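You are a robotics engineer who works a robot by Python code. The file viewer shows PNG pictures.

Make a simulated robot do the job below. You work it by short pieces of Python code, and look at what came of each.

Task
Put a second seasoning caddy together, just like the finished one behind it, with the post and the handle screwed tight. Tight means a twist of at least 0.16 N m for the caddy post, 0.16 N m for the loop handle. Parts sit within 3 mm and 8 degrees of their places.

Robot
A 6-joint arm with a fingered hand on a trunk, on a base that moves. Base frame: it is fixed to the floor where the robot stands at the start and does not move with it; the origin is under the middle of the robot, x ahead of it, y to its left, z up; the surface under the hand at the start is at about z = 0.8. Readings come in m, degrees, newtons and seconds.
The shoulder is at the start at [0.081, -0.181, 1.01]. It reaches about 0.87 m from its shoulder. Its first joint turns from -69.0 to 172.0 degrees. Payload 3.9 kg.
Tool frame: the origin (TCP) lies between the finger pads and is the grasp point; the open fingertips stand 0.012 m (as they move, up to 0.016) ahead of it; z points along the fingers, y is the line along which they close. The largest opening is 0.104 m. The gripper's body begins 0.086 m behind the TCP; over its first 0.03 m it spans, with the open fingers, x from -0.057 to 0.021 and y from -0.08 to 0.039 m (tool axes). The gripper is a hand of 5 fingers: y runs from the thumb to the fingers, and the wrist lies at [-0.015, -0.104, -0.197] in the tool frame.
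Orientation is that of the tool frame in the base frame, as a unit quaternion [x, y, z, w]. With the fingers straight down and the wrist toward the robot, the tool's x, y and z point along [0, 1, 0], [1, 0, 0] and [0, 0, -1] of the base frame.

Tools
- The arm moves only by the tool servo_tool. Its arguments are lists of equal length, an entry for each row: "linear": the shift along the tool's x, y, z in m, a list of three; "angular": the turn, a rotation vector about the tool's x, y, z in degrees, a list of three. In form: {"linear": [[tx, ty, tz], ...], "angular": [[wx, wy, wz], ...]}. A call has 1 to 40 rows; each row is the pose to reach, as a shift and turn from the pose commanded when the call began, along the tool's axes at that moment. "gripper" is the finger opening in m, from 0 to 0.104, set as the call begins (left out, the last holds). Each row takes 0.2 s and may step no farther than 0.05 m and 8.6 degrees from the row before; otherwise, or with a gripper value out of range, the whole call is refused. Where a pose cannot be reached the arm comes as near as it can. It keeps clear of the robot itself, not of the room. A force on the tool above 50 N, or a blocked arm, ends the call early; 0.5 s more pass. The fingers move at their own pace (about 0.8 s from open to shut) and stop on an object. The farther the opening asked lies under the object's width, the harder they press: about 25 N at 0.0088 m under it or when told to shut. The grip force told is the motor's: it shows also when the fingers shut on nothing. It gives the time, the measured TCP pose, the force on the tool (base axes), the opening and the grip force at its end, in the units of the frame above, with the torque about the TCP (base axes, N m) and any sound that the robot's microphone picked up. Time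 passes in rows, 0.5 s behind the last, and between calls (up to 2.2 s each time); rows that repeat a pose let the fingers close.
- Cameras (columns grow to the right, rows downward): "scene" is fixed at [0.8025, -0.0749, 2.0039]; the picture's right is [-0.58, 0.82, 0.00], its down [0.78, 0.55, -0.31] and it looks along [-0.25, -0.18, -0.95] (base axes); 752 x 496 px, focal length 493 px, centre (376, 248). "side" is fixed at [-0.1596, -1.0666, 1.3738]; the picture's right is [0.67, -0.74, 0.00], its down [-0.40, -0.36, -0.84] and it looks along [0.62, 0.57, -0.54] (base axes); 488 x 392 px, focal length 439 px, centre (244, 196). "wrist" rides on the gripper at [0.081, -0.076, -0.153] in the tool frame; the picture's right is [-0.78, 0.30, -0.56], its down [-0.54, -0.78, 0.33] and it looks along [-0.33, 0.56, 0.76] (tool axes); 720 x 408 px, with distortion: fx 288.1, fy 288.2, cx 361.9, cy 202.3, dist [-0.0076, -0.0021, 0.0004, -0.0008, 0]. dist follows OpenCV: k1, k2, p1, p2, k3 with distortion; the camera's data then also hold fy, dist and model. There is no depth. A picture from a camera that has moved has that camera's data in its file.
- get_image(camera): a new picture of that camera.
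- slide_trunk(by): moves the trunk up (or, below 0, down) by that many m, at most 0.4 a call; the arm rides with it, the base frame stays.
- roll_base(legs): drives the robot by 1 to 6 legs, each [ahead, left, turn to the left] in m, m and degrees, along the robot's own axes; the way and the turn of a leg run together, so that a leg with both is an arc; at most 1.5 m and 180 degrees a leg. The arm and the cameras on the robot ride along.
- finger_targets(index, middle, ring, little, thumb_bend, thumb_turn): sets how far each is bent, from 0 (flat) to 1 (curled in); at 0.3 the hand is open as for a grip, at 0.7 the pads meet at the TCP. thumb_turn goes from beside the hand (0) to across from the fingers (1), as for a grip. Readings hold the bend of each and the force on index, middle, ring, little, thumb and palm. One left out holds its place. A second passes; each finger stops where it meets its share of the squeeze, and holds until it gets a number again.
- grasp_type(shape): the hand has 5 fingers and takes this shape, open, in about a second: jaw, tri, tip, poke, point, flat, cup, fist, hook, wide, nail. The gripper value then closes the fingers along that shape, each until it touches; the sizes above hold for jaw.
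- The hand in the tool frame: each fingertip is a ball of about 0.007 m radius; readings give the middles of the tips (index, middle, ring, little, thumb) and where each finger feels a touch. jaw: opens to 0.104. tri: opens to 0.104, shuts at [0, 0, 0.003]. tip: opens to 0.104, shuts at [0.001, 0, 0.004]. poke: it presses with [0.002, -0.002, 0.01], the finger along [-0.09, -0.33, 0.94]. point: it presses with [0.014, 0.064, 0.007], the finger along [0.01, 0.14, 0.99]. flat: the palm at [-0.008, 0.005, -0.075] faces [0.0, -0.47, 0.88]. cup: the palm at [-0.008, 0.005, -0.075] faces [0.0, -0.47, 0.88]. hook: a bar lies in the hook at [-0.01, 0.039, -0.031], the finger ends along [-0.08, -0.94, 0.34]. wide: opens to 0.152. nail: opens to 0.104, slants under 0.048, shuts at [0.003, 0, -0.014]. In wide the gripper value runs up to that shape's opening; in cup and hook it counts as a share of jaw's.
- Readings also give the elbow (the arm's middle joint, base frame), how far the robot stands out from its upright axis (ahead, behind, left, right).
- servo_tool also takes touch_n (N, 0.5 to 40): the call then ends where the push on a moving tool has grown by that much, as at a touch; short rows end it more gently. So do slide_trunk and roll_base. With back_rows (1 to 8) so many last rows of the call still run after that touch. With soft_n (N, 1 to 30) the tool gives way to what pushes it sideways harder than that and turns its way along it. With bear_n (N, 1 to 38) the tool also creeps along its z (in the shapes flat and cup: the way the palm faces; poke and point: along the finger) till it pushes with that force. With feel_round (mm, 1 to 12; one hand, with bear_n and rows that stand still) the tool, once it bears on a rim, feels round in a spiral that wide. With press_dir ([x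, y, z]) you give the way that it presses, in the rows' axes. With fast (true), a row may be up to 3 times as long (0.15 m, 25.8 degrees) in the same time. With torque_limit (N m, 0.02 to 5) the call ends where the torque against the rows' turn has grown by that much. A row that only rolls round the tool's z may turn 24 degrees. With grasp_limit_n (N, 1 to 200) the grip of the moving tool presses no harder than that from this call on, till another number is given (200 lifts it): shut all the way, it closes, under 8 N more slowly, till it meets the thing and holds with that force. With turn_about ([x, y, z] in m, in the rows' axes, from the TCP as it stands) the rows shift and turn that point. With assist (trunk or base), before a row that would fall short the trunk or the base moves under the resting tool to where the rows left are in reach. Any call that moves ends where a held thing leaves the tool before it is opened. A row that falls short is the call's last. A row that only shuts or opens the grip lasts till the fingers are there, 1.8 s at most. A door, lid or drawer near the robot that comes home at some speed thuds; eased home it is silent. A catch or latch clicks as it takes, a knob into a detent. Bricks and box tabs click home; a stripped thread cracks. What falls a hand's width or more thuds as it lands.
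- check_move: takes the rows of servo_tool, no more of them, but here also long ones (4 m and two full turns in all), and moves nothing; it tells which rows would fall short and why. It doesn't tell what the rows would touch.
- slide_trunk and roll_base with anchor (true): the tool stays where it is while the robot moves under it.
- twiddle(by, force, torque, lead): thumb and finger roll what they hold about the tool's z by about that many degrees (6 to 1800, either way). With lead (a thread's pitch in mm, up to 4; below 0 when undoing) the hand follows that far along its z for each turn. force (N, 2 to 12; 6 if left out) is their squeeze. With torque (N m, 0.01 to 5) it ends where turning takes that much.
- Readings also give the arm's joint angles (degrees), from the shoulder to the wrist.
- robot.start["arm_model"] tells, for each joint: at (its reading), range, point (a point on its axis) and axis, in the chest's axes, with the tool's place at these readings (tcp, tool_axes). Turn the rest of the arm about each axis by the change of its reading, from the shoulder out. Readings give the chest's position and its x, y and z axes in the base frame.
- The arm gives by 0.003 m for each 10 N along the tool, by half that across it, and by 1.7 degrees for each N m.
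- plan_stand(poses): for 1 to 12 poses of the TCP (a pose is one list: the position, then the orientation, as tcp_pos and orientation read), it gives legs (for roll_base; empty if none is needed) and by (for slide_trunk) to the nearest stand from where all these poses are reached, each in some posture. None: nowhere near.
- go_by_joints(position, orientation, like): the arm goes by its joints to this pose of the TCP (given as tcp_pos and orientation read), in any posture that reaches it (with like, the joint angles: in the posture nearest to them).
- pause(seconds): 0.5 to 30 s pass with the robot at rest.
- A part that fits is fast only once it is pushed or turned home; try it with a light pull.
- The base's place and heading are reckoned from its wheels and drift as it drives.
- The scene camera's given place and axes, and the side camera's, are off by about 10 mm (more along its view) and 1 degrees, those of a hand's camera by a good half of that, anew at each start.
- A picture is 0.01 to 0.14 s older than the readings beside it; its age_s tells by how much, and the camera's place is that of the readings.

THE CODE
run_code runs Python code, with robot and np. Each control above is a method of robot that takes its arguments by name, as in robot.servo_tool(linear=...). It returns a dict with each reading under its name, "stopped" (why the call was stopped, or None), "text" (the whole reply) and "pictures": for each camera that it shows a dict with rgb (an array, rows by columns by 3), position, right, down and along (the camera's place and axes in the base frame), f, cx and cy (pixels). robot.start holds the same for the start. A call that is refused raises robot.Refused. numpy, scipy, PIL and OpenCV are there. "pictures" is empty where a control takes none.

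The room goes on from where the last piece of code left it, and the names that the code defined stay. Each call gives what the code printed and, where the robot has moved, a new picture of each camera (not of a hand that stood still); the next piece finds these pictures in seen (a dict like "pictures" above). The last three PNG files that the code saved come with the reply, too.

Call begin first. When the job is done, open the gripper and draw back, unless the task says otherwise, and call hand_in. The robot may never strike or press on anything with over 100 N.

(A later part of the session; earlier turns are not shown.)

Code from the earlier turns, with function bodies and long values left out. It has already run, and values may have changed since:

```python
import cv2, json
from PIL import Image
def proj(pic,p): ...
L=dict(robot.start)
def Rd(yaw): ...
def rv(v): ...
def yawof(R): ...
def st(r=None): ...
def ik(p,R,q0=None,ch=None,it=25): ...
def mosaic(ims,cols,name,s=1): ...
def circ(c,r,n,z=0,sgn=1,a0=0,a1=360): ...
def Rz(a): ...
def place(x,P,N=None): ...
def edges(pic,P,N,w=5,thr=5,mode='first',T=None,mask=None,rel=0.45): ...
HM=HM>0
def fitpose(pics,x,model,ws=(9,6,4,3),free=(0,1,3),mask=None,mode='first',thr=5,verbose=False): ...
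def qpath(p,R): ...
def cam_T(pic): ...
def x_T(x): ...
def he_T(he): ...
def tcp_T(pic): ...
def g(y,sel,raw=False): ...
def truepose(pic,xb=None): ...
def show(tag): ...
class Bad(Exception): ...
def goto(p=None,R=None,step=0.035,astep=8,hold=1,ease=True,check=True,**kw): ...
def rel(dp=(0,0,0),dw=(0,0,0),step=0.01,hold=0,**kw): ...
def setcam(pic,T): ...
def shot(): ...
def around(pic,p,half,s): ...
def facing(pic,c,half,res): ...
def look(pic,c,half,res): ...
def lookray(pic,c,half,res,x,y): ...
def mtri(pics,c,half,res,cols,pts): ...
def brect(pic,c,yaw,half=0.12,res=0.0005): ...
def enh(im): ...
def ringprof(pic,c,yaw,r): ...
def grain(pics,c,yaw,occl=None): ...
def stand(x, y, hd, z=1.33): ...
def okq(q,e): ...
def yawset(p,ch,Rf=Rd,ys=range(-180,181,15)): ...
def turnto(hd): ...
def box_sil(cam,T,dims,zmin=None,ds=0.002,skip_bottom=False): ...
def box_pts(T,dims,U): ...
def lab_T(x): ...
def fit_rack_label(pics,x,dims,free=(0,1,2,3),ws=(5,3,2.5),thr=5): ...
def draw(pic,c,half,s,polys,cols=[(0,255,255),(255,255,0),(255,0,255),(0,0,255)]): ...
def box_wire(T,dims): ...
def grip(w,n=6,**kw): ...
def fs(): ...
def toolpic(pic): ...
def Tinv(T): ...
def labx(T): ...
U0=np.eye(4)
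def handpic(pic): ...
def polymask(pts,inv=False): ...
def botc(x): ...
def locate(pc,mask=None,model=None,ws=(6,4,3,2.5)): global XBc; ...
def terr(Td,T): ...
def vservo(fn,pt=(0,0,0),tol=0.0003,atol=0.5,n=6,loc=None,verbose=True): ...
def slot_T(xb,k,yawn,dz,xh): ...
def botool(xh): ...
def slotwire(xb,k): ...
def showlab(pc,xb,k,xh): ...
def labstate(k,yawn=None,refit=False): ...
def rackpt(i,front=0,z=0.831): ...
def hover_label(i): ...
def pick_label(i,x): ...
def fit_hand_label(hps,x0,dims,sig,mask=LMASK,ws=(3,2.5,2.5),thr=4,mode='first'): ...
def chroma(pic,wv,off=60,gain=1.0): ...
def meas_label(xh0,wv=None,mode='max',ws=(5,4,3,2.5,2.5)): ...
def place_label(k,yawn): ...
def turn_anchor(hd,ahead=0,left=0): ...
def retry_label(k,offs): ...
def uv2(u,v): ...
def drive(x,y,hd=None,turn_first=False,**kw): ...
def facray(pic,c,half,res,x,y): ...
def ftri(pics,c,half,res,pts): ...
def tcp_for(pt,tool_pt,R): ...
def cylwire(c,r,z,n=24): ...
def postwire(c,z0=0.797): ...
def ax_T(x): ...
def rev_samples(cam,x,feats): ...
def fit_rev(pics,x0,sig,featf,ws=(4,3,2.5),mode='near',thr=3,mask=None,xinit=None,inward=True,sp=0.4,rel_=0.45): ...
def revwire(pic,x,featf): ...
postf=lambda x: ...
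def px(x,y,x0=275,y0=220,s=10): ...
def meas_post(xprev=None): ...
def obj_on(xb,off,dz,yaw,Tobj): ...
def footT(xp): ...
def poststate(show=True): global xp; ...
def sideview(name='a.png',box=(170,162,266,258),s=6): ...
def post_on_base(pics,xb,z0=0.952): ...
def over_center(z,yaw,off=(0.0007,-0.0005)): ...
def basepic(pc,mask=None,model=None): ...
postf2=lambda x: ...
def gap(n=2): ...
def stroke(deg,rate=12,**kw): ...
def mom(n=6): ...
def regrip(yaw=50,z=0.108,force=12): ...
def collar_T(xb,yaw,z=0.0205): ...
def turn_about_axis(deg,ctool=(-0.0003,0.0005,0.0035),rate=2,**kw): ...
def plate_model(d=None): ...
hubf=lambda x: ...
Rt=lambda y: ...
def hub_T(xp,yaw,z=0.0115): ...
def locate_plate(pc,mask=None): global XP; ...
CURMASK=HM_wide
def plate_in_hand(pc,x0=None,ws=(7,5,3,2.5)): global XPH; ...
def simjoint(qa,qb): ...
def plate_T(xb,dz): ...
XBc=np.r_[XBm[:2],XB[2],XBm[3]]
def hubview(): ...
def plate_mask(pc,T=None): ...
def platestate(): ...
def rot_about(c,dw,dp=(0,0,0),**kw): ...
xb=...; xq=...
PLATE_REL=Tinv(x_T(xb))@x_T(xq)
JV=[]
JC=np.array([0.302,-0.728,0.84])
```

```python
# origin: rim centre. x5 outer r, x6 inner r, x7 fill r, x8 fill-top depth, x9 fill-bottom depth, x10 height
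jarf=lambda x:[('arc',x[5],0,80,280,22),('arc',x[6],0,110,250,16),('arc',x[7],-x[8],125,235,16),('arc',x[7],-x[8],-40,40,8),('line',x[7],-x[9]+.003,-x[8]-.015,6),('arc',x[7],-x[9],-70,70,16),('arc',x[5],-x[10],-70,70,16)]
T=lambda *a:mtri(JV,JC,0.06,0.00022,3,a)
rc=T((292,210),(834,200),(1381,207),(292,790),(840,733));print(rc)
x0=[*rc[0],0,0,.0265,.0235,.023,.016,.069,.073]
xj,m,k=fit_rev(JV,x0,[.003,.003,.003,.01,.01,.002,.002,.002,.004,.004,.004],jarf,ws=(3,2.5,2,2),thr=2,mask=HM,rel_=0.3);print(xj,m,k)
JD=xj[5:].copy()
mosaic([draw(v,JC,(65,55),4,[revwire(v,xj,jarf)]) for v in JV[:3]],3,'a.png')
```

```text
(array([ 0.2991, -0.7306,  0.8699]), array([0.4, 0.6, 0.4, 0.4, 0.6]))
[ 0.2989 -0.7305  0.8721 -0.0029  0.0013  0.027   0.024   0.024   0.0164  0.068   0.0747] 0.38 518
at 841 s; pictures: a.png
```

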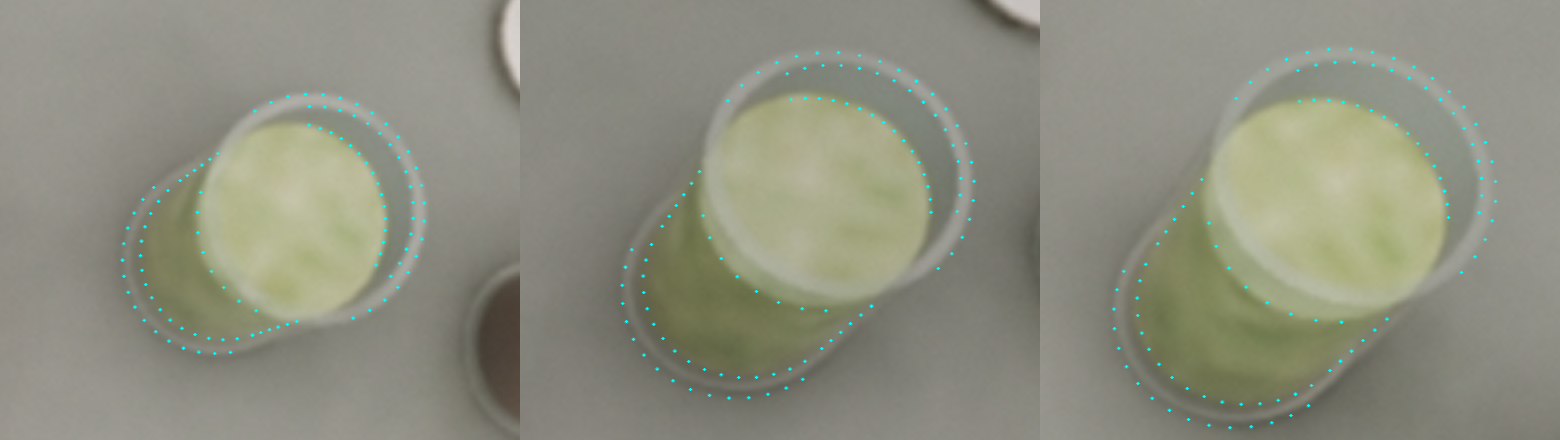

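```python
HM_75=polymask([(330,325),(345,312),(390,303),(405,265),(440,232),(395,225),(364,200),(385,168),(410,146),(450,138),(490,132),(540,150),(720,260),(720,408),(545,408),(500,322),(420,360),(375,362),(335,352)])
HM_jar=polymask([(335,305),(350,292),(390,288),(405,262),(435,235),(385,238),(356,214),(378,180),(410,150),(450,138),(490,132),(540,150),(720,260),(720,408),(545,408),(500,320),(420,355),(375,350),(340,335)])
def fit_jar(pics,c,mask,free_z=0.0004,ws=(6,4,3,2.5)):
    return fit_rev(pics,[c[0],c[1],0.872,0,0,*JD],[.01,.01,free_z,.01,.01]+[1e-5]*6,jarf,ws=ws,thr=2,mask=mask,rel_=0.3)
def jar_tcp(c,R,z):return np.array([c[0],c[1],z])-R@[-0.0003,-0.0008,0.0035]
def pick_jar(c,R,zg=0.859):
    global XJH
    goto(jar_tcp(c,R,0.905),R,step=0.02)
    pc=shot();x,m,k=fit_jar([pc],c,HM_75);print('jar',x[:3],m,k);a=draw(pc,x[:3]-[0,0,.03],(75,65),4,[revwire(pc,x,jarf)])
    if m>0.6 or np.linalg.norm(x[:2]-c[:2])>0.006:Image.fromarray(a).save('a.png');raise Bad('jar fit')
    r=goto(jar_tcp(x,R,zg),R,step=0.008,touch_n=3)
    if r['stopped']:raise Bad('touched')
    for i in range(3):
        pc=shot();x,m,k=fit_jar([pc],x,HM_75,ws=(4,3,2.5));e=jar_tcp(x,R,zg)-pc['T'][:3,3];print('err',e*1000,m,k)
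        if np.linalg.norm(e)<0.0012 or i==2:break
        rel(e,hold=1)
    XJH=Tinv(pc['T'])@ax_T(x)
    grip(0.060,n=3);grip(0.0,n=9,grasp_limit_n=14);fs()
    rel([0,0,0.02],step=0.004,hold=1);fs()
    return a
def jar_in_hand(pc,ws=(4,3,2.5),mask=None):
    global XJH
    hp=handpic(pc);T=U0@XJH;n=T[:3,2];x0=[*T[:3,3],-np.degrees(n[1]),np.degrees(n[0]),*JD]
    x,m,k=fit_rev([hp],x0,[.002,.002,.00005,3,3]+[1e-5]*6,jarf,ws=ws,thr=2,mask=HM_jar if mask is None else mask,rel_=0.3)
    XJH=Tinv(U0)@ax_T(x);print('jar in hand',(x[:3]*1000).round(2),x[3:5].round(2),m,k,'foot',((ax_T(x)@[0,0,-0.072,1])[:3]*1000).round(2))
    return draw(hp,[0,0,-0.02],(75,65),4,[revwire(hp,x,jarf)])
goto([0.29,-0.74,0.94],Rd(-30))
a=pick_jar(xj,Rd(-30));b=jar_in_hand(shot());mosaic([a,b],2,'a.png',1.3);print(mom(2))
```

```text
jar [ 0.2995 -0.7304  0.8734] 0.16 105
err [-0.1089 -0.2693  0.9758] 0.25 80
w 0.0452 g 14.0 ff [7.4, 6.0, 0.0, 0.0, 13.4, 0.0] tips [[8.9, 30.4, 5.3], [-9.1, 29.3, 4.1], [0.2, -30.8, 2.6]] F [0.5, -0.2, 0.4] M [0.06, 0.03, -0.02]
w 0.0452 g 14.1 ff [7.4, 5.6, 0.1, 0.0, 12.9, 0.1] tips [[8.9, 30.4, 5.3], [-9.1, 29.3, 4.1], [0.2, -30.8, 2.6]] F [0.1, -0.3, -2.2] M [-0.01, 0.0, 0.0]
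jar in hand [-1.01 -0.17 12.27] [ 0.51 -0.12] 0.19 64 foot [ -0.86   0.47 -59.73]
(array([-0.035,  0.   , -0.02 ]), array([-0.115,  0.1  , -1.8  ]))
at 852 s; pictures: scene, wrist, side, a.png
```

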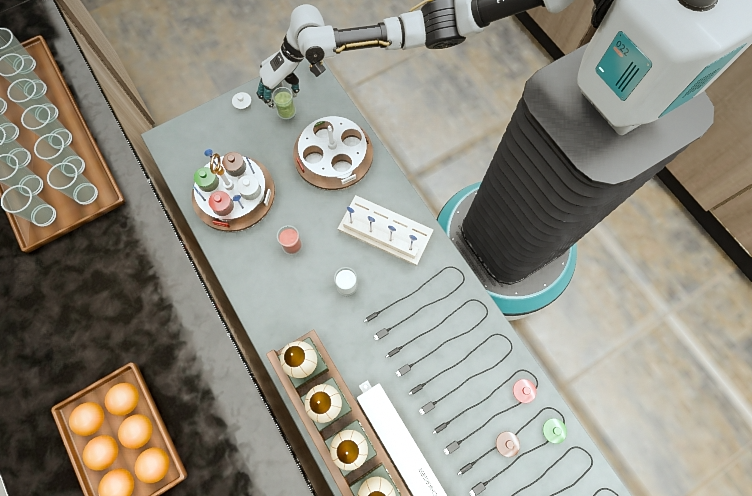

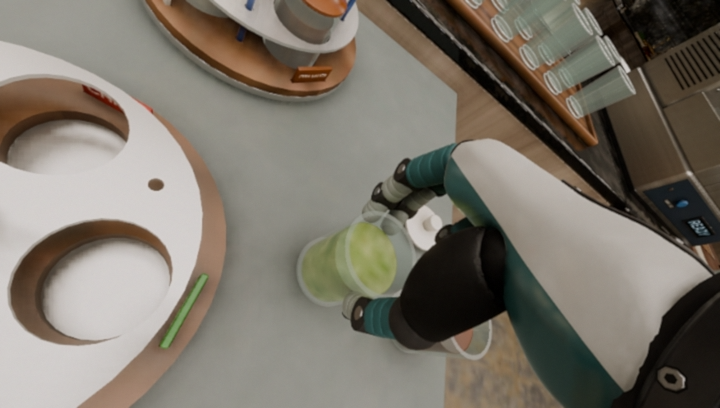

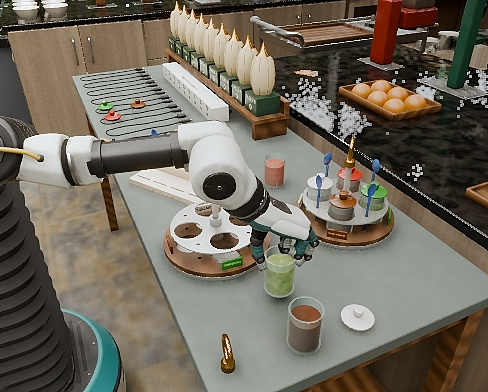

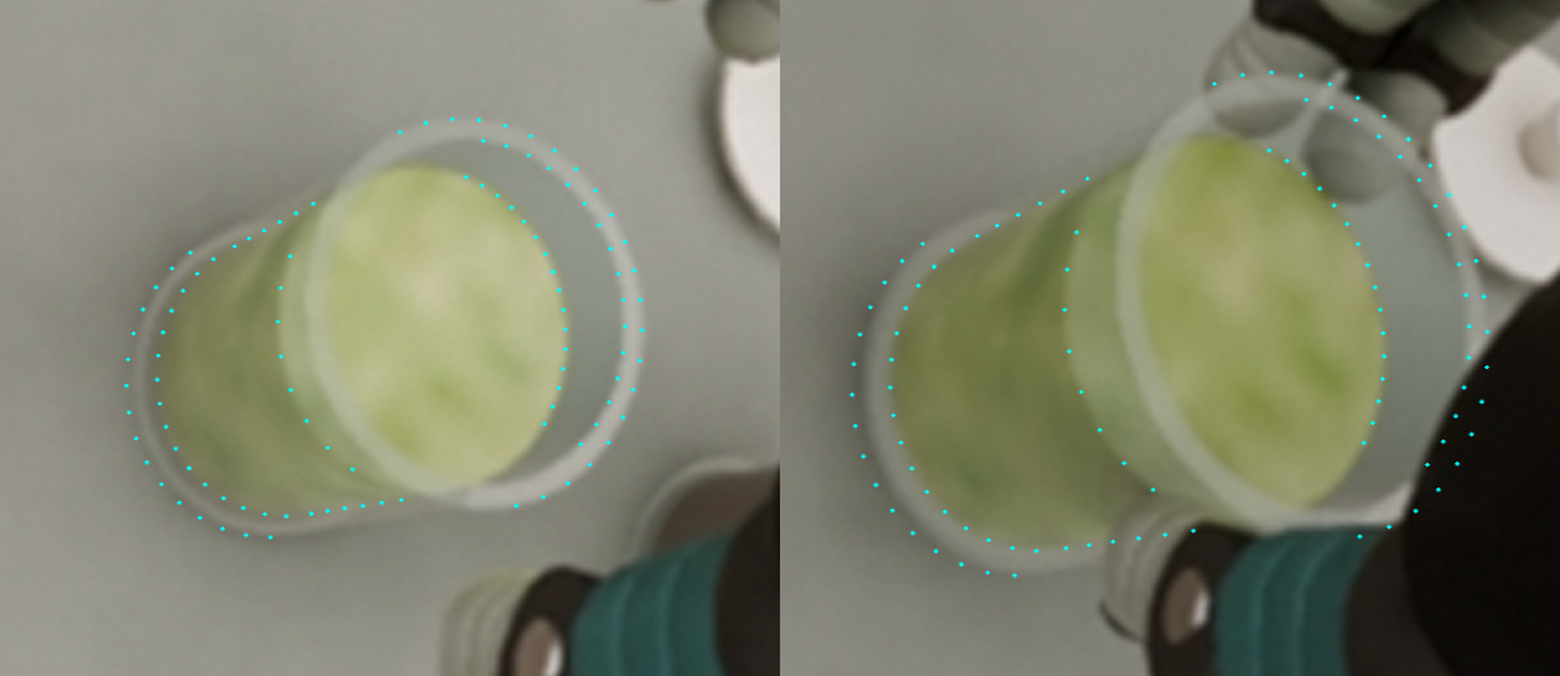

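```python
PLACED=[]   # (local xy, radius, z0, z1) obstacles on the caddy, for masks
def hull_mask(pc,pts,grow=3):
    uv=proj(pc,pts).astype(np.float32);h=cv2.convexHull(uv)[:,0];m=polymask(h).astype(np.uint8)
    return cv2.dilate(m,np.ones((2*grow+1,2*grow+1),np.uint8))>0
def cyl_pts(c,r,z0,z1):return np.vstack([circ(c,r,20,z0)[0],circ(c,r,20,z1)[0]])
def caddy_mask(pc,xb):
    m=hull_mask(pc,place(xb,cyl_pts((0,0),.0125,.034,.052)),2)|hull_mask(pc,place(xb,cyl_pts((0,0),.006,.05,.127)),3)
    for c,r,z0,z1 in PLACED:m|=hull_mask(pc,place(xb,cyl_pts(c,r,z0,z1)),2)
    return m
HELD=None
def locate_caddy(pc,mask=None,ws=(6,4,3)):
    """fits the guide plate; returns the base pose implied by it, with the plate pose in XQ"""
    global XBc,XQ
    m_=caddy_mask(pc,XBc)
    if mask is not None:m_|=mask
    if HELD is not None:m_|=hull_mask(pc,HELD()@pc['T'][:3,:3].T+pc['T'][:3,3],3)
    T=x_T(XBc)@PLATE_REL;x0=np.r_[T[:3,3],XBc[3]+np.degrees(np.arctan2(PLATE_REL[1,0],PLATE_REL[0,0]))]
    x,m,k=fitpose([pc],x0,plate_model(),ws=ws,mask=m_,free=(0,1,3),mode='near',thr=4)
    x,m,k=fitpose([pc],x,plate_model(),ws=(3,2.5),mask=m_,free=(0,1,2,3),mode='near',thr=4)
    if m>0.35 or k<35 or abs(x[2]-x0[2])>0.004:raise Bad('plate fit %s %.2f %d'%(x,m,k))
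    XQ=x;T=x_T(x)@Tinv(PLATE_REL);xb=np.r_[T[:3,3],np.degrees(np.arctan2(T[1,0],T[0,0]))];XBc=np.r_[xb[:2],0.8197,xb[3]]
    return xb,m,k
PLATE_REL=x_T([-0.0007,-0.0001,0.0338,-0.05]);XBc=np.array([0.3263,-0.5478,0.8197,-27.5])
HELD=lambda:cyl_pts((0,0),.027,-.073,0)@XJH[:3,:3].T+XJH[:3,3]
JH=0.0728
def jar_T(xb,k,dz,yaw):
    """tool pose with the jar's foot dz above the plate top, over pocket k"""
    c=place(xb,(Rz(90*k)@[0.0562,0,0]+0.6*np.r_[PLATE_REL[:2,3],0])[None])[0]
    TJ=np.eye(4);TJ[:3,3]=[c[0],c[1],xb[2]+0.0338+dz+JH];TJ[:3,:3]=Rz(yaw)
    Rt_=TJ[:3,:3]@XJH[:3,:3].T;TJ[:3,:3]=Rz(2*yaw-yawof(Rt_))
    return TJ@Tinv(XJH)
def jarfoot():return (XJH@[0,0,-JH,1])[:3]
def jarstate(k,refit=True):
    pc=shot();b=jar_in_hand(pc,ws=(3,2.5)) if refit else None
    xb,m,n=locate_caddy(pc,CURMASK);T=pc['T']@XJH;f=(T@[0,0,-JH,1])[:3]
    h=place(XQ,(Rz(90*k)@[0.0562,0,0])[None])[0]
    print('foot-hole mm',((f-h)*1000).round(2),'tilt',np.degrees(T[:2,2]).round(2),'F',L['contact_force'],'plate',XQ,round(m,2),n)
    return pc,xb,f-h
def jarview(pc,k):
    T=pc['T']@XJH;n=T[:3,2];x=np.r_[T[:3,3],-np.degrees(n[1]),np.degrees(n[0]),JD]
    return draw(pc,(T@[0,0,-0.04,1])[:3],(75,65),4,[revwire(pc,x,jarf),place(XQ,plate_model()[0])])
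CURMASK=HM_jar
rel([0,0,0.065],step=0.015)
Td=jar_T(XBc,3,0.022,-27);goto(Td[:3,3],Td[:3,:3],step=0.015)
pc,xb,e=jarstate(3)
pc,xb,e=vservo(lambda xb:jar_T(xb,3,0.004,-27),jarfoot(),tol=0.0004,n=6,loc=locate_caddy)
pc,xb,e=jarstate(3);Image.fromarray(jarview(pc,3)).save('a.png')
```

```text
jar in hand [-1.02 -0.15 12.25] [ 0.6  -0.14] 0.36 64 foot [ -0.84   0.6  -59.75]
foot-hole mm [-0.96  0.59 22.59] tilt [-0.31 -0.31] F [-0.4, -0.3, -1.7] plate [  0.3262  -0.5471   0.8539 -27.6834] 0.19 274
 err mm [  1.26  -0.7  -18.59] deg [-0.31  0.31 -0.12] fit 0.20 274
 err mm [-0.5   0.81  0.49] deg [ 0.17  0.06 -0.13] fit 0.22 255
 err mm [-0.6  -0.07 -0.2 ] deg [ 0.15  0.06 -0.1 ] fit 0.21 245
 err mm [ 0.39 -0.18 -0.49] deg [ 0.17  0.06 -0.12] fit 0.21 249
 err mm [ 0.5  -0.   -0.32] deg [ 0.17  0.06 -0.12] fit 0.21 247
 err mm [ 0.02 -0.01  0.05] deg [ 0.18  0.05 -0.12] fit 0.21 247
jar in hand [-1.09 -0.11 12.24] [1.64 0.48] 0.36 64 foot [ -1.69   1.95 -59.73]
foot-hole mm [0.14 1.49 3.97] tilt [ 0.03 -1.03] F [-0.2, 0.0, -1.7] plate [  0.326   -0.5474   0.8541 -27.7186] 0.22 247
at 861 s; pictures: scene, wrist, side, a.png
```

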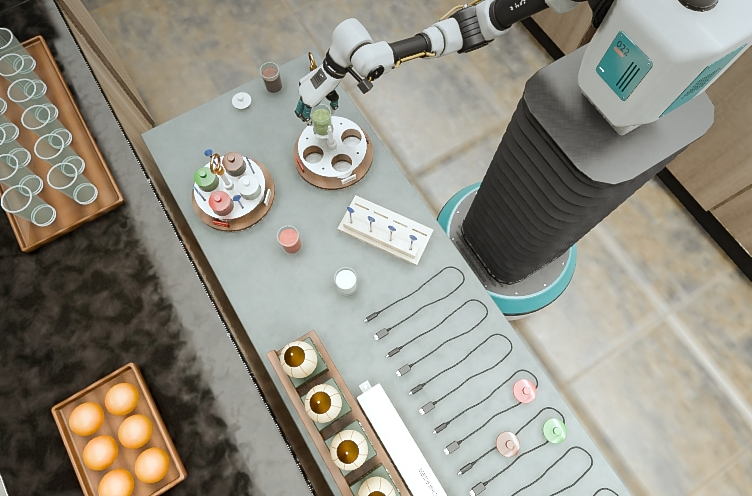

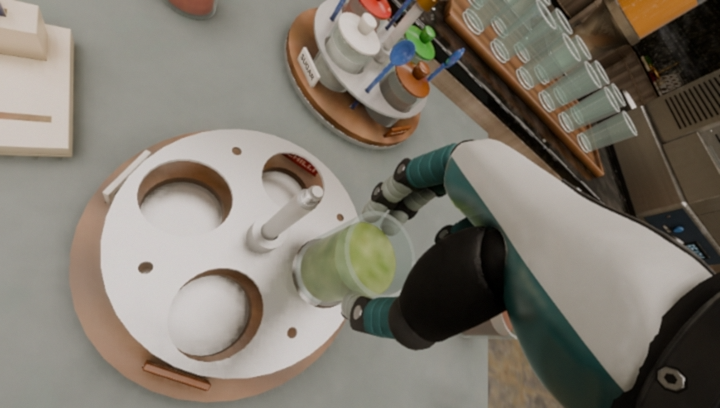

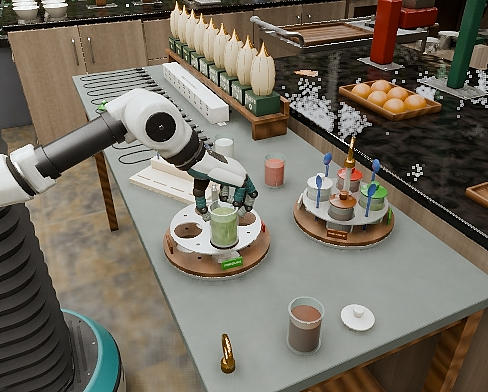

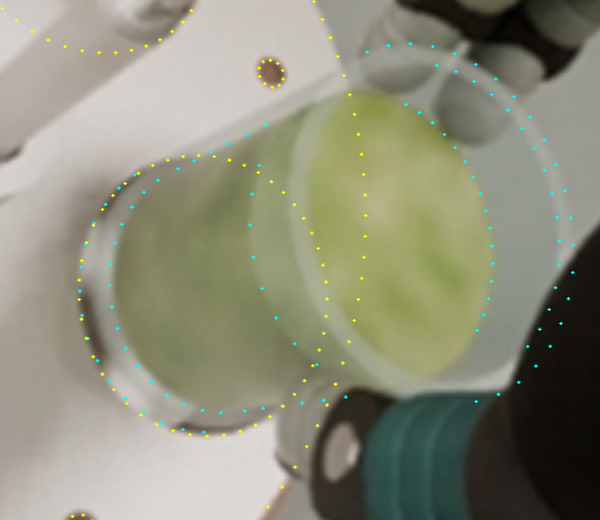

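```python
jarf=lambda x:[('arc',x[5],0,80,280,22),('arc',x[6],0,110,250,16),('arc',x[7],-x[8],125,235,16),('arc',x[7],-x[8],-40,40,8),('line',x[7],-x[9]+.003,-x[8]-.015,6),('arc',x[7],-x[9],-70,70,16)]
XJH=Tinv(U0)@ax_T([-0.00102,-0.00015,0.01225,0.55,-0.13])
pc,xb,e=jarstate(3)
XJH=Tinv(U0)@ax_T([-0.00102,-0.00015,0.01225,0.55,-0.13])
r=rel([0,0,-0.012],step=0.0015,touch_n=2.5);pc,xb,e=jarstate(3,False);Image.fromarray(jarview(pc,3)).save('a.png')
```

```text
jar in hand [-1.19  0.16 12.23] [ 0.93 -0.2 ] 0.27 49 foot [ -0.94   1.33 -59.76]
foot-hole mm [0.54 0.59 3.95] tilt [-0.25 -0.09] F [-0.2, 0.0, -1.7] plate [  0.326   -0.5474   0.8541 -27.7113] 0.23 248
foot-hole mm [ 0.72 -0.42 -8.61] tilt [-0.1   0.24] F [-0.1, -0.1, -1.3] plate [  0.3262  -0.5473   0.8538 -27.7428] 0.2 244
at 862 s; pictures: scene, wrist, side, a.png
```

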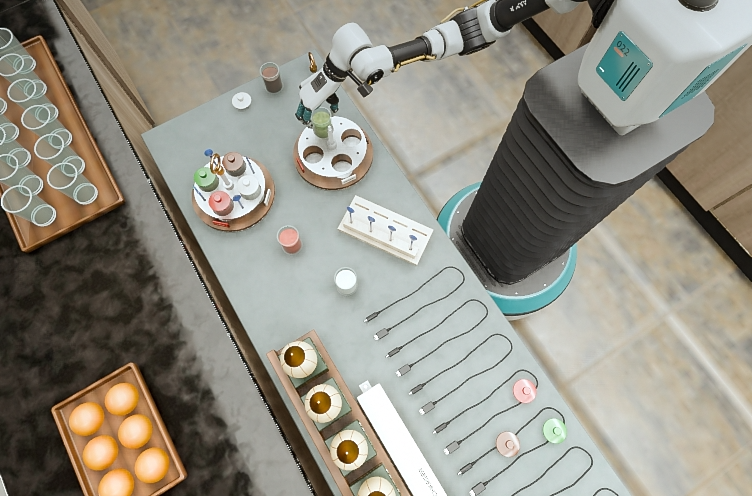

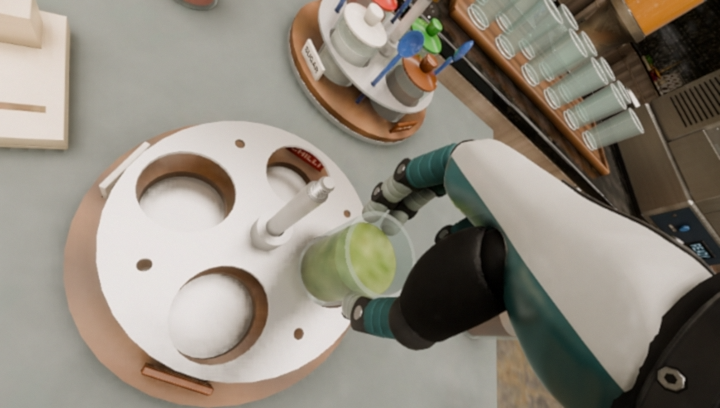

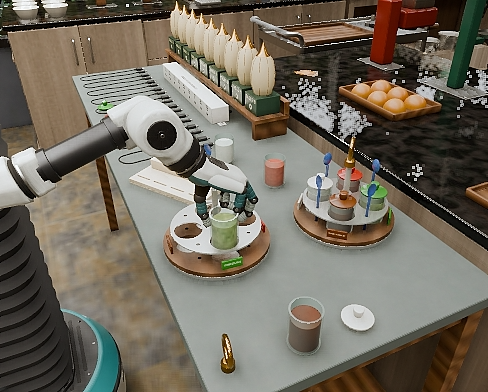

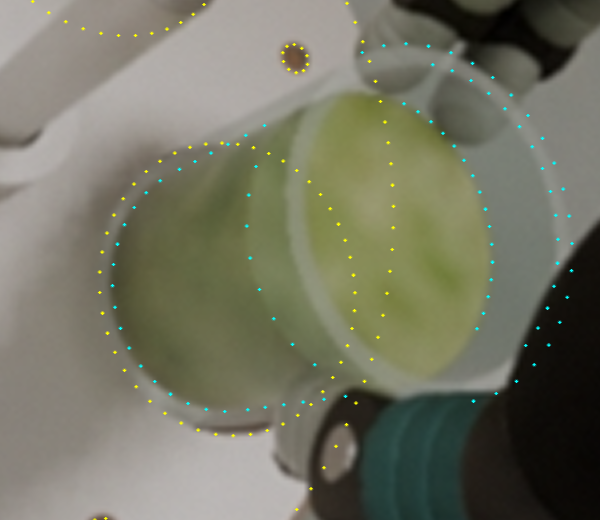

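```python
r=rel([0,0,-0.020],step=0.003,touch_n=3);pc,xb,e=jarstate(3,False)
r=rel([0,0,-0.018],step=0.0015,touch_n=2.5);pc,xb,e=jarstate(3,False);print(mom(2));fs()
```

```text
foot-hole mm [  0.62  -0.07 -28.07] tilt [0.02 0.22] F [-0.1, 0.1, -1.7] plate [  0.3268  -0.5475   0.8534 -27.7624] 0.23 232
STOPPED: stopped in row 12: the force on the tool changed by as much as was asked; the commanded pose now lies on the row's line, as far along as the tool got
foot-hole mm [  0.2   -0.1  -42.49] tilt [0.04 0.18] F [1.1, 0.5, -0.7] plate [  0.3266  -0.5477   0.8531 -27.79  ] 0.23 222
(array([0.03 , 0.035, 0.005]), array([-0.09 ,  0.28 , -0.775]))
w 0.0447 g 13.9 ff [6.6, 6.6, 0.1, 0.0, 13.9, 0.0] tips [[8.9, 30.4, 5.3], [-9.5, 29.0, 4.1], [0.3, -32.0, 2.4]] F [0.0, 0.4, -0.7] M [0.02, 0.04, 0.02]
at 868 s; pictures: scene, wrist, side
```

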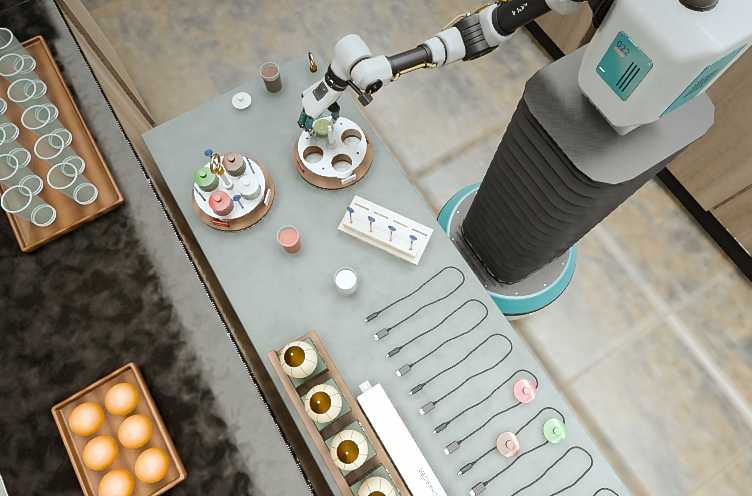

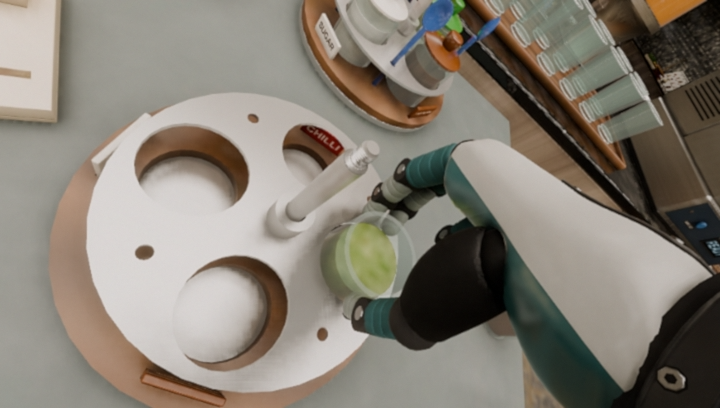

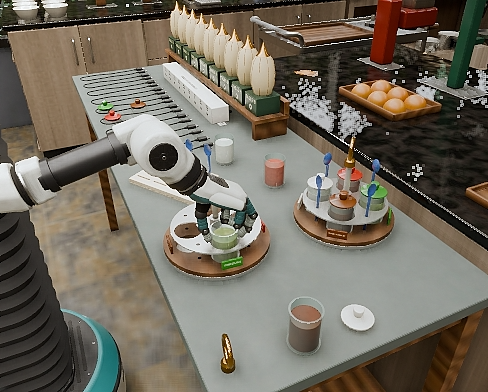

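```python
def release_jar(k):
    global HELD
    grip(0.0,n=3,grasp_limit_n=5);grip(0.064,n=5);fs();HELD=None
    r=rel([0,0,0.045],step=0.008,touch_n=3);PLACED.append(((Rz(90*k)@[0.0562,0,0])[:2],0.028,0.034,0.065))
    rel([0,0,0.075],step=0.02)
release_jar(3)
goto([0.30,-0.60,1.01],Rd(-27));grip(0.075,n=3)
drive(*uv2(0.02,-0.25));st()
goto([0.25,-0.82,0.96],Rd(-27))
pc=shot();x,m,k=fit_jar([pc],[0.248,-0.822],HM_75,ws=(9,6,4,3));print(x[:3],m,k)
Image.fromarray(draw(pc,x[:3]-[0,0,.03],(75,65),4,[revwire(pc,x,jarf)])).save('a.png')
```

```text
w 0.0657 g 0.0 ff [0.0, 0.0, 0.1, 0.1, 0.0, 0.0] tips [[9.7, 38.8, 3.7], [-9.1, 38.7, 4.2], [0.5, -40.2, 2.9]] F [0.2, -0.1, 0.0] M [0.04, 0.0, 0.0]
odo [-0.0824, -0.226, -22.8] uv [ 0.0108 -0.2403]
p [ 0.2267 -0.8063  1.0104] yaw -26.8 z [-0.004 -0.    -1.   ] F [-0.6, 0.6, 0.4] M [-0.02, 0.03, -0.05] w 0.0774 g 0.0 q [19.4, 39.1, 0.0, 104.3, 34.7, -83.7, 12.3]
[ 0.246  -0.8169  0.8737] 0.19 90
at 880 s; pictures: scene, wrist, side, a.png
```

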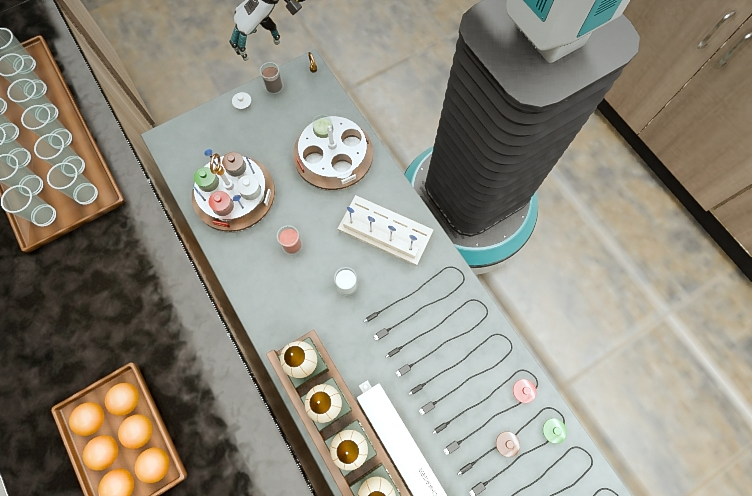

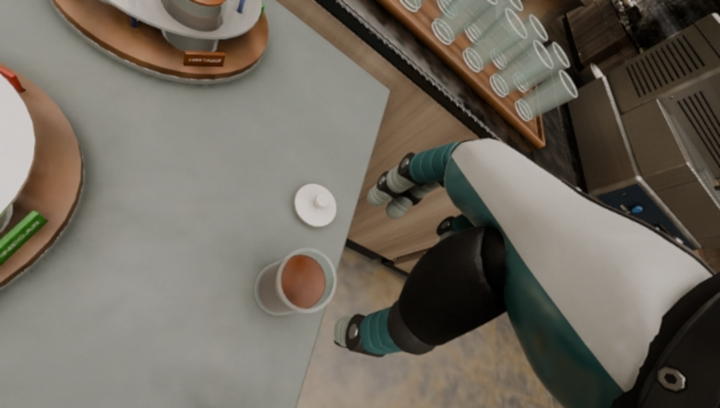

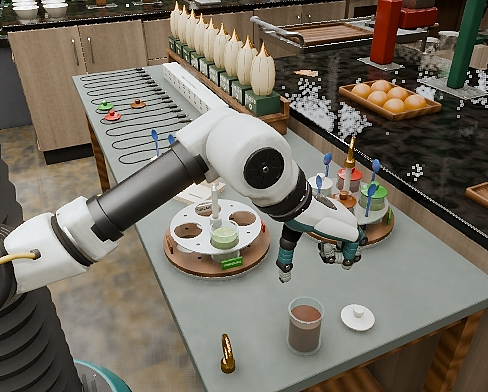

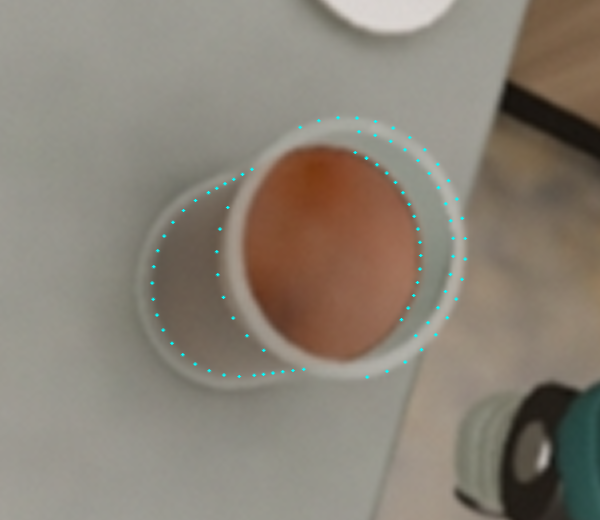

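```python
a=pick_jar(x,Rd(-27));b=jar_in_hand(shot());mosaic([a,b],2,'a.png')
HELD=lambda:cyl_pts((0,0),.027,-.073,0)@XJH[:3,:3].T+XJH[:3,3]
goto([0.235,-0.81,1.025],step=0.02)
def pocket(k,r=0.0562):return place(XBc,(Rz(90*k)@[r,0,0])[None])[0]
def best_stands(poses,us=(0.05,0.0,-0.05),vs=np.arange(-0.6,0.31,0.05),hds=range(-70,51,10),zs=(1.31,),top=5):
    out=[]
    for z in zs:
     for u in us:
      for v in vs:
        sx,sy=uv2(u,v)
        for hd in hds:
            rl=Rz(hd).T@(poses[0][0]-[sx,sy,0])
            if not(0.25<rl[0]<0.8 and -0.65<rl[1]<-0.1):continue
            ch=stand(sx,sy,hd,z);mg=1e9;q=None
            for p,R in poses:
                q,e=ik(p,R,[20,30,0,95,25,-80,-(yawof(R)-hd)*0.7] if q is None else q,ch,15)
                mg=min(mg,-99 if e>1 else min(q[1]+2,55-q[1],q[5]+115,-20-q[5],(q[3]-25)/1.5,(140-q[3]),q[0]+40))
                if mg<0:break
            if mg>0:out.append((round(mg,1),round(u,2),round(v,2),hd,z,q.round(0).tolist()))
    out.sort(reverse=True);return out[:top]
c=pocket(2)
for o in best_stands([(np.r_[c[:2],z],Rd(-115)) for z in (0.87,0.96)]):print(o)
print(L['chest position'])
```

```text
jar [ 0.2458 -0.8172  0.8731] 0.16 90
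err [-0.4472  0.1075  0.7406] 0.16 69
w 0.0448 g 14.3 ff [6.6, 6.4, 0.0, 0.0, 13.3, 0.0] tips [[9.3, 28.7, 3.7], [-9.1, 27.9, 3.9], [0.3, -34.4, 3.0]] F [-0.2, -0.2, 0.6] M [-0.03, -0.06, -0.01]
w 0.0446 g 14.1 ff [6.8, 6.3, 0.0, 0.1, 13.7, 0.0] tips [[9.3, 28.7, 3.7], [-9.1, 27.9, 3.9], [0.3, -34.4, 3.0]] F [0.5, 0.1, -2.0] M [-0.01, 0.02, -0.02]
jar in hand [-2.47 -0.26 11.18] [0.18 0.57] 0.1 46 foot [ -3.19  -0.03 -60.82]
(np.float64(20.7), 0.05, np.float64(0.25), -30, 1.31, [31.0, 30.0, 0.0, 69.0, -9.0, -91.0, 70.0])
(np.float64(18.0), -0.05, np.float64(0.15), -20, 1.31, [34.0, 26.0, 0.0, 67.0, -15.0, -97.0, 78.0])
(np.float64(17.6), 0.05, np.float64(0.2), -30, 1.31, [28.0, 26.0, 0.0, 78.0, -13.0, -97.0, 72.0])
(np.float64(17.4), 0.0, np.float64(0.2), -20, 1.31, [24.0, 37.0, 0.0, 76.0, -3.0, -98.0, 80.0])
(np.float64(16.2), 0.0, np.float64(0.2), -30, 1.31, [38.0, 21.0, 0.0, 63.0, -19.0, -91.0, 71.0])
[-0.1061, -0.2199, 1.3042]
at 891 s; pictures: scene, wrist, side, a.png
```

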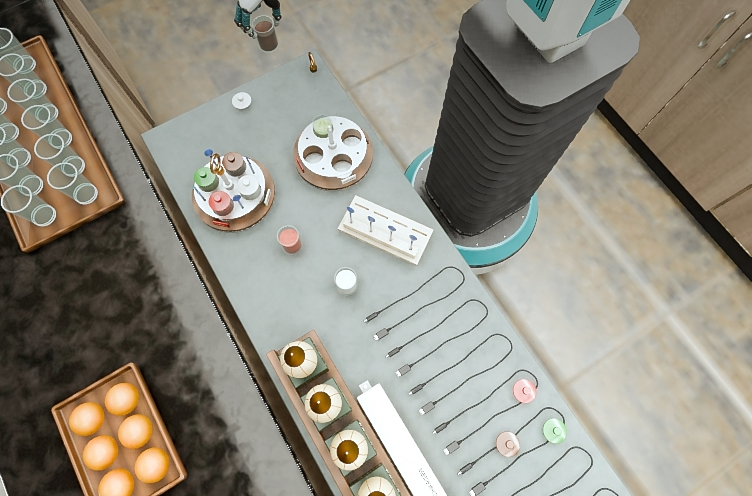

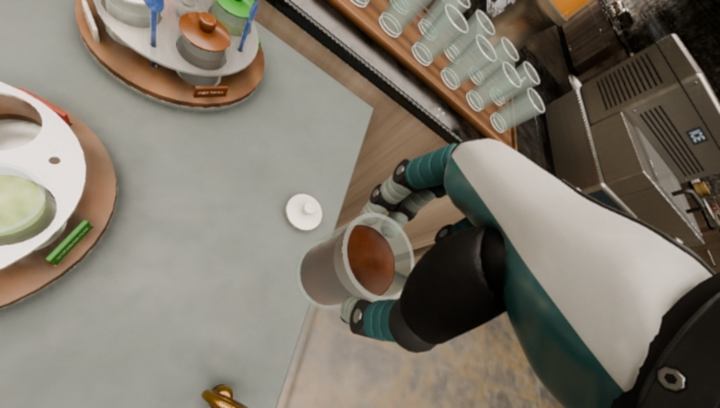

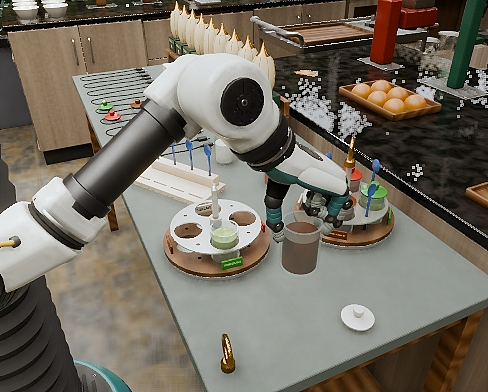

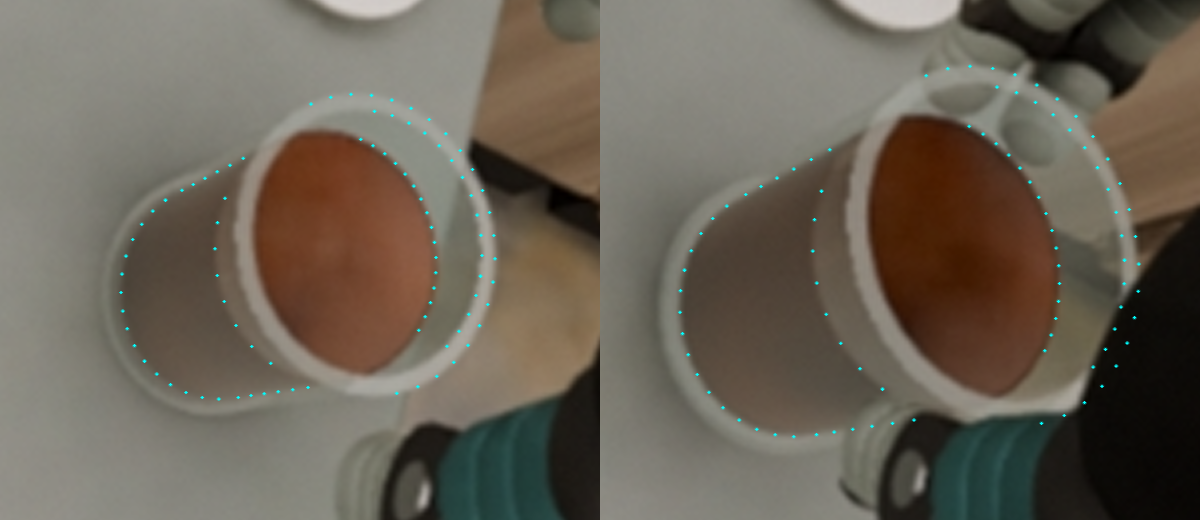

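```python
goto([0.22,-0.80,1.04],step=0.02)
drive(*uv2(0.03,0.17),-25);st()
def align_jar(k,yaw,via=None):
    global XJH
    Td=jar_T(XBc,k,0.115,yaw);goto(Td[:3,3] if via is None else via,Td[:3,:3],step=0.02,astep=7)
    pc=shot();xb,m,n=locate_caddy(pc,CURMASK,ws=(12,8,5,3));print('caddy',xb,m,n)
    Td=jar_T(xb,k,0.03,yaw);r=goto(Td[:3,3],Td[:3,:3],step=0.012,touch_n=3)
    if r['stopped']:raise Bad('touch')
    pc,xb,e=jarstate(k)
    pc,xb,e=vservo(lambda xb:jar_T(xb,k,0.004,yaw),jarfoot(),tol=0.0004,n=6,loc=locate_caddy)
    pc,xb,e=jarstate(k,False);Image.fromarray(jarview(pc,k)).save('a.png');st()
def insert_jar(k):
    r=rel([0,0,-0.012],step=0.0015,touch_n=2.5);pc,xb,e=jarstate(k,False)
    if not r['stopped']:
        r=rel([0,0,-0.020],step=0.003,touch_n=3);pc,xb,e=jarstate(k,False)
    if not r['stopped']:
        r=rel([0,0,-0.018],step=0.0015,touch_n=2.5);pc,xb,e=jarstate(k,False)
    fs();Image.fromarray(jarview(pc,k)).save('a.png');return e
c=pocket(2)
align_jar(2,-115,via=[c[0]-0.01,c[1]+0.005,1.03])
```

```text
odo [0.0912, 0.1354, -25.1] uv [0.0322 0.1601]
p [ 0.3665 -0.4546  1.0406] yaw -29.1 z [ 0.002  0.001 -1.   ] F [0.4, 0.0, -1.6] M [-0.04, 0.01, -0.01] w 0.0441 g 13.8 q [19.8, 42.2, 0.0, 108.8, 37.5, -87.0, 15.7]
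caddy [  0.322   -0.5523   0.82   -27.732 ] 0.17898410667984763 249
jar in hand [-1.81 -0.98 11.17] [1.83 1.62] 0.13 47 foot [ -3.85   1.32 -60.77]
foot-hole mm [ 0.26  1.14 30.11] tilt [-2.03 -0.25] F [0.9, -0.6, -0.9] plate [  0.3202  -0.5516   0.8538 -27.8978] 0.22 228
 err mm [ -0.01  -1.29 -26.11] deg [-0.25  2.03  0.29] fit 0.23 228
 err mm [-0.4   0.31 -0.36] deg [ 0.06 -0.03  0.04] fit 0.24 198
 err mm [-0.06  0.81  0.03] deg [ 0.02 -0.03  0.06] fit 0.24 199
 err mm [-0.09  0.07  0.74] deg [0.02 0.01 0.03] fit 0.22 201
foot-hole mm [ 0.34 -0.2   3.25] tilt [-0.01  0.02] F [0.1, 0.2, -1.7] plate [  0.32    -0.5521   0.8531 -27.8037] 0.21 199
p [ 0.2709 -0.5282  0.9188] yaw -115.0 z [-0.042 -0.013 -0.999] F [0.1, 0.2, -1.7] M [0.02, 0.02, 0.01] w 0.0433 g 13.4 q [21.5, 25.9, 0.0, 80.8, -14.6, -98.6, 77.6]
at 906 s; pictures: scene, wrist, side, a.png
```

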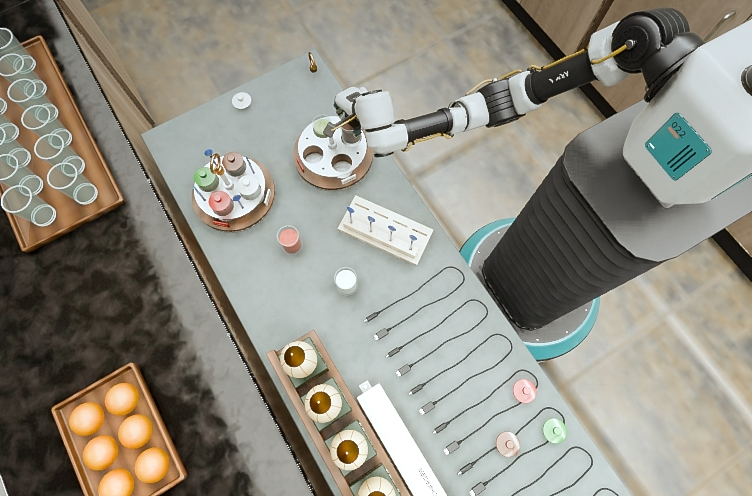

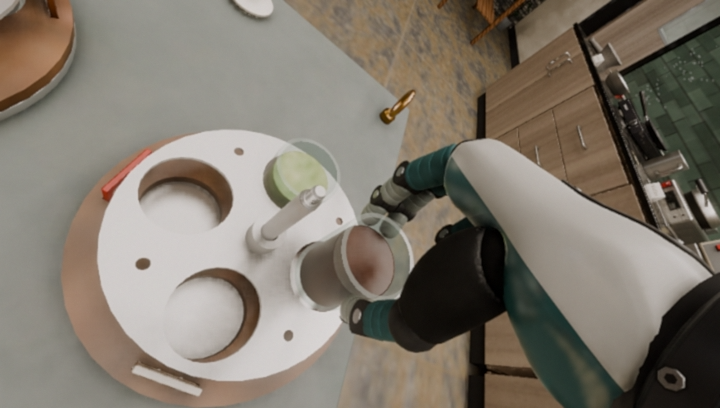

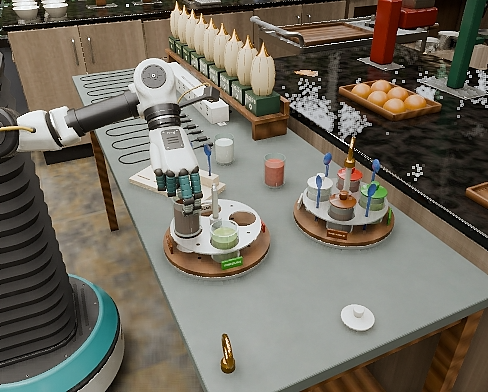

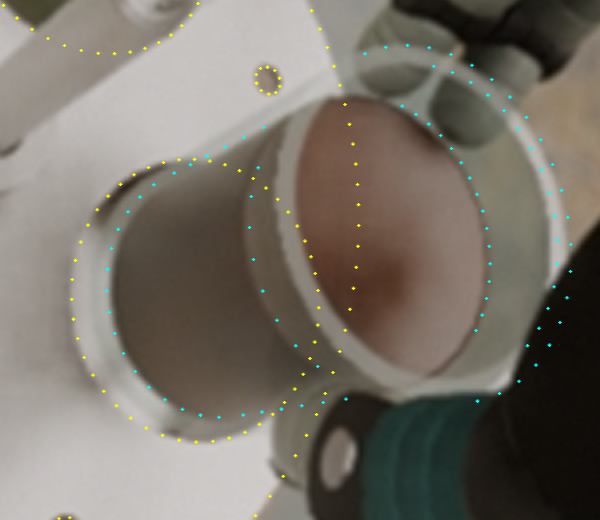

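```python
e=insert_jar(2)
```

```text
foot-hole mm [ 0.48 -0.11 -8.37] tilt [0.01 0.03] F [0.2, -1.0, -2.4] plate [  0.3217  -0.5518   0.854  -28.0684] 0.23 197
foot-hole mm [ -0.14  -0.46 -27.83] tilt [-0.03 -0.02] F [-0.1, 0.5, -1.9] plate [  0.3206  -0.5523   0.8544 -28.0789] 0.21 199
STOPPED: stopped in row 7: the force on the tool changed by as much as was asked; the commanded pose now lies on the row's line, as far along as the tool got
foot-hole mm [  0.43  -0.56 -35.06] tilt [0.01 0.04] F [1.2, -0.3, -1.5] plate [  0.3203  -0.5516   0.854  -28.093 ] 0.23 191
w 0.0434 g 13.5 ff [7.1, 7.5, 0.0, 0.0, 14.0, 0.0] tips [[9.0, 27.7, 3.3], [-9.2, 27.1, 4.2], [0.5, -34.4, 3.1]] F [1.2, -0.3, -1.5] M [0.04, 0.02, -0.03]
at 912 s; pictures: scene, wrist, side, a.png
```

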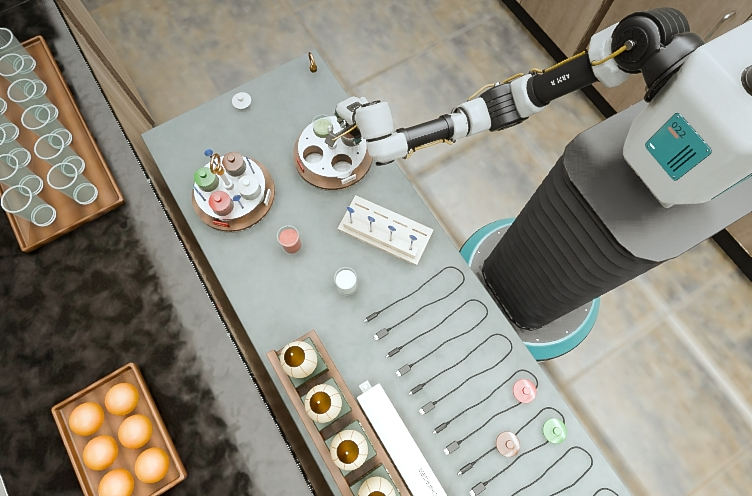

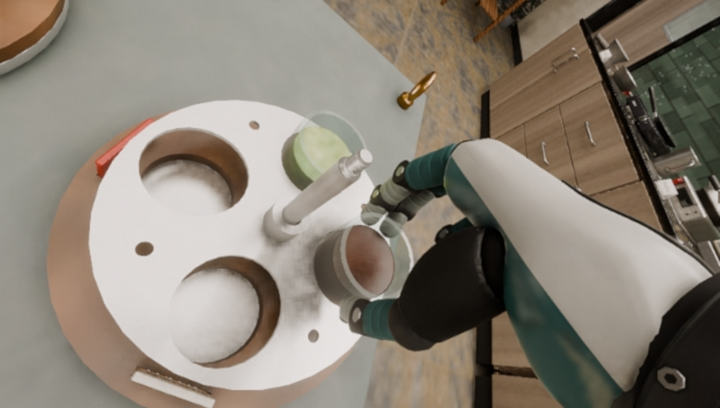

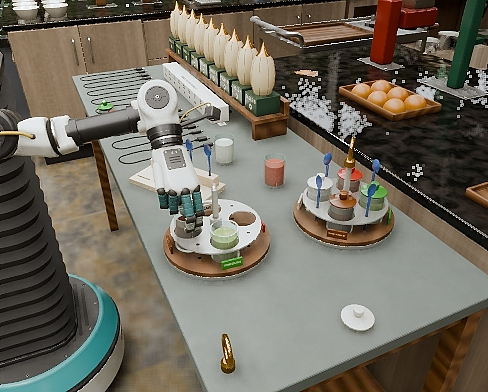

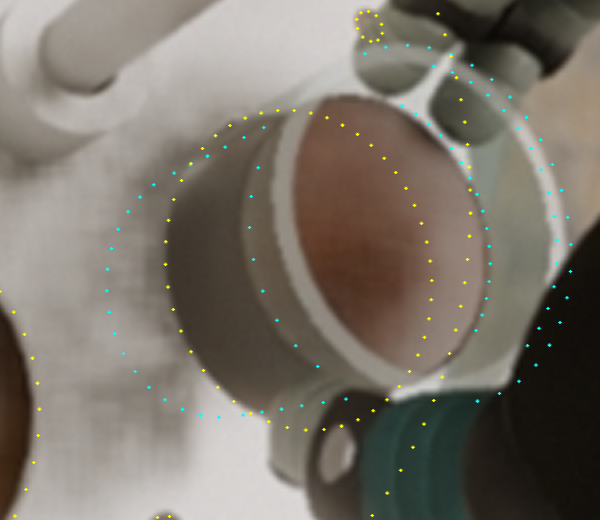

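```python
def contact_side(h=0.061,n=10,press=0.002):
    rel([0,0,0.003],hold=1);M0,F0=mom(n)
    r=rel([0,0,-0.006],step=0.001,touch_n=2.5);rel([0,0,-press*0.5],hold=1);M,F=mom(n);dM=M-M0;dF=F-F0
    # r x F = dM with rz=-h
    ry=(dM[0]-h*dF[1])/dF[2];rx=-(dM[1]+h*dF[0])/dF[2]
    print('dF',dF.round(2),'dM',dM.round(3),'contact at mm',(np.array([rx,ry])*1000).round(1));return np.array([rx,ry]),dF
cs,dF=contact_side();pc,xb,e=jarstate(2,False)
```

```text
code103:6: RuntimeWarning: divide by zero encountered in scalar divide
  ry=(dM[0]-h*dF[1])/dF[2];rx=-(dM[1]+h*dF[0])/dF[2]
dF [ 0.05 -0.13  0.  ] dM [0.011 0.013 0.001] contact at mm [-inf  inf]
foot-hole mm [  0.13   0.26 -37.81] tilt [-0.  0.] F [0.6, -0.1, -1.5] plate [  0.32    -0.5514   0.8529 -28.0503] 0.21 192
at 925 s; pictures: scene, wrist, side
```

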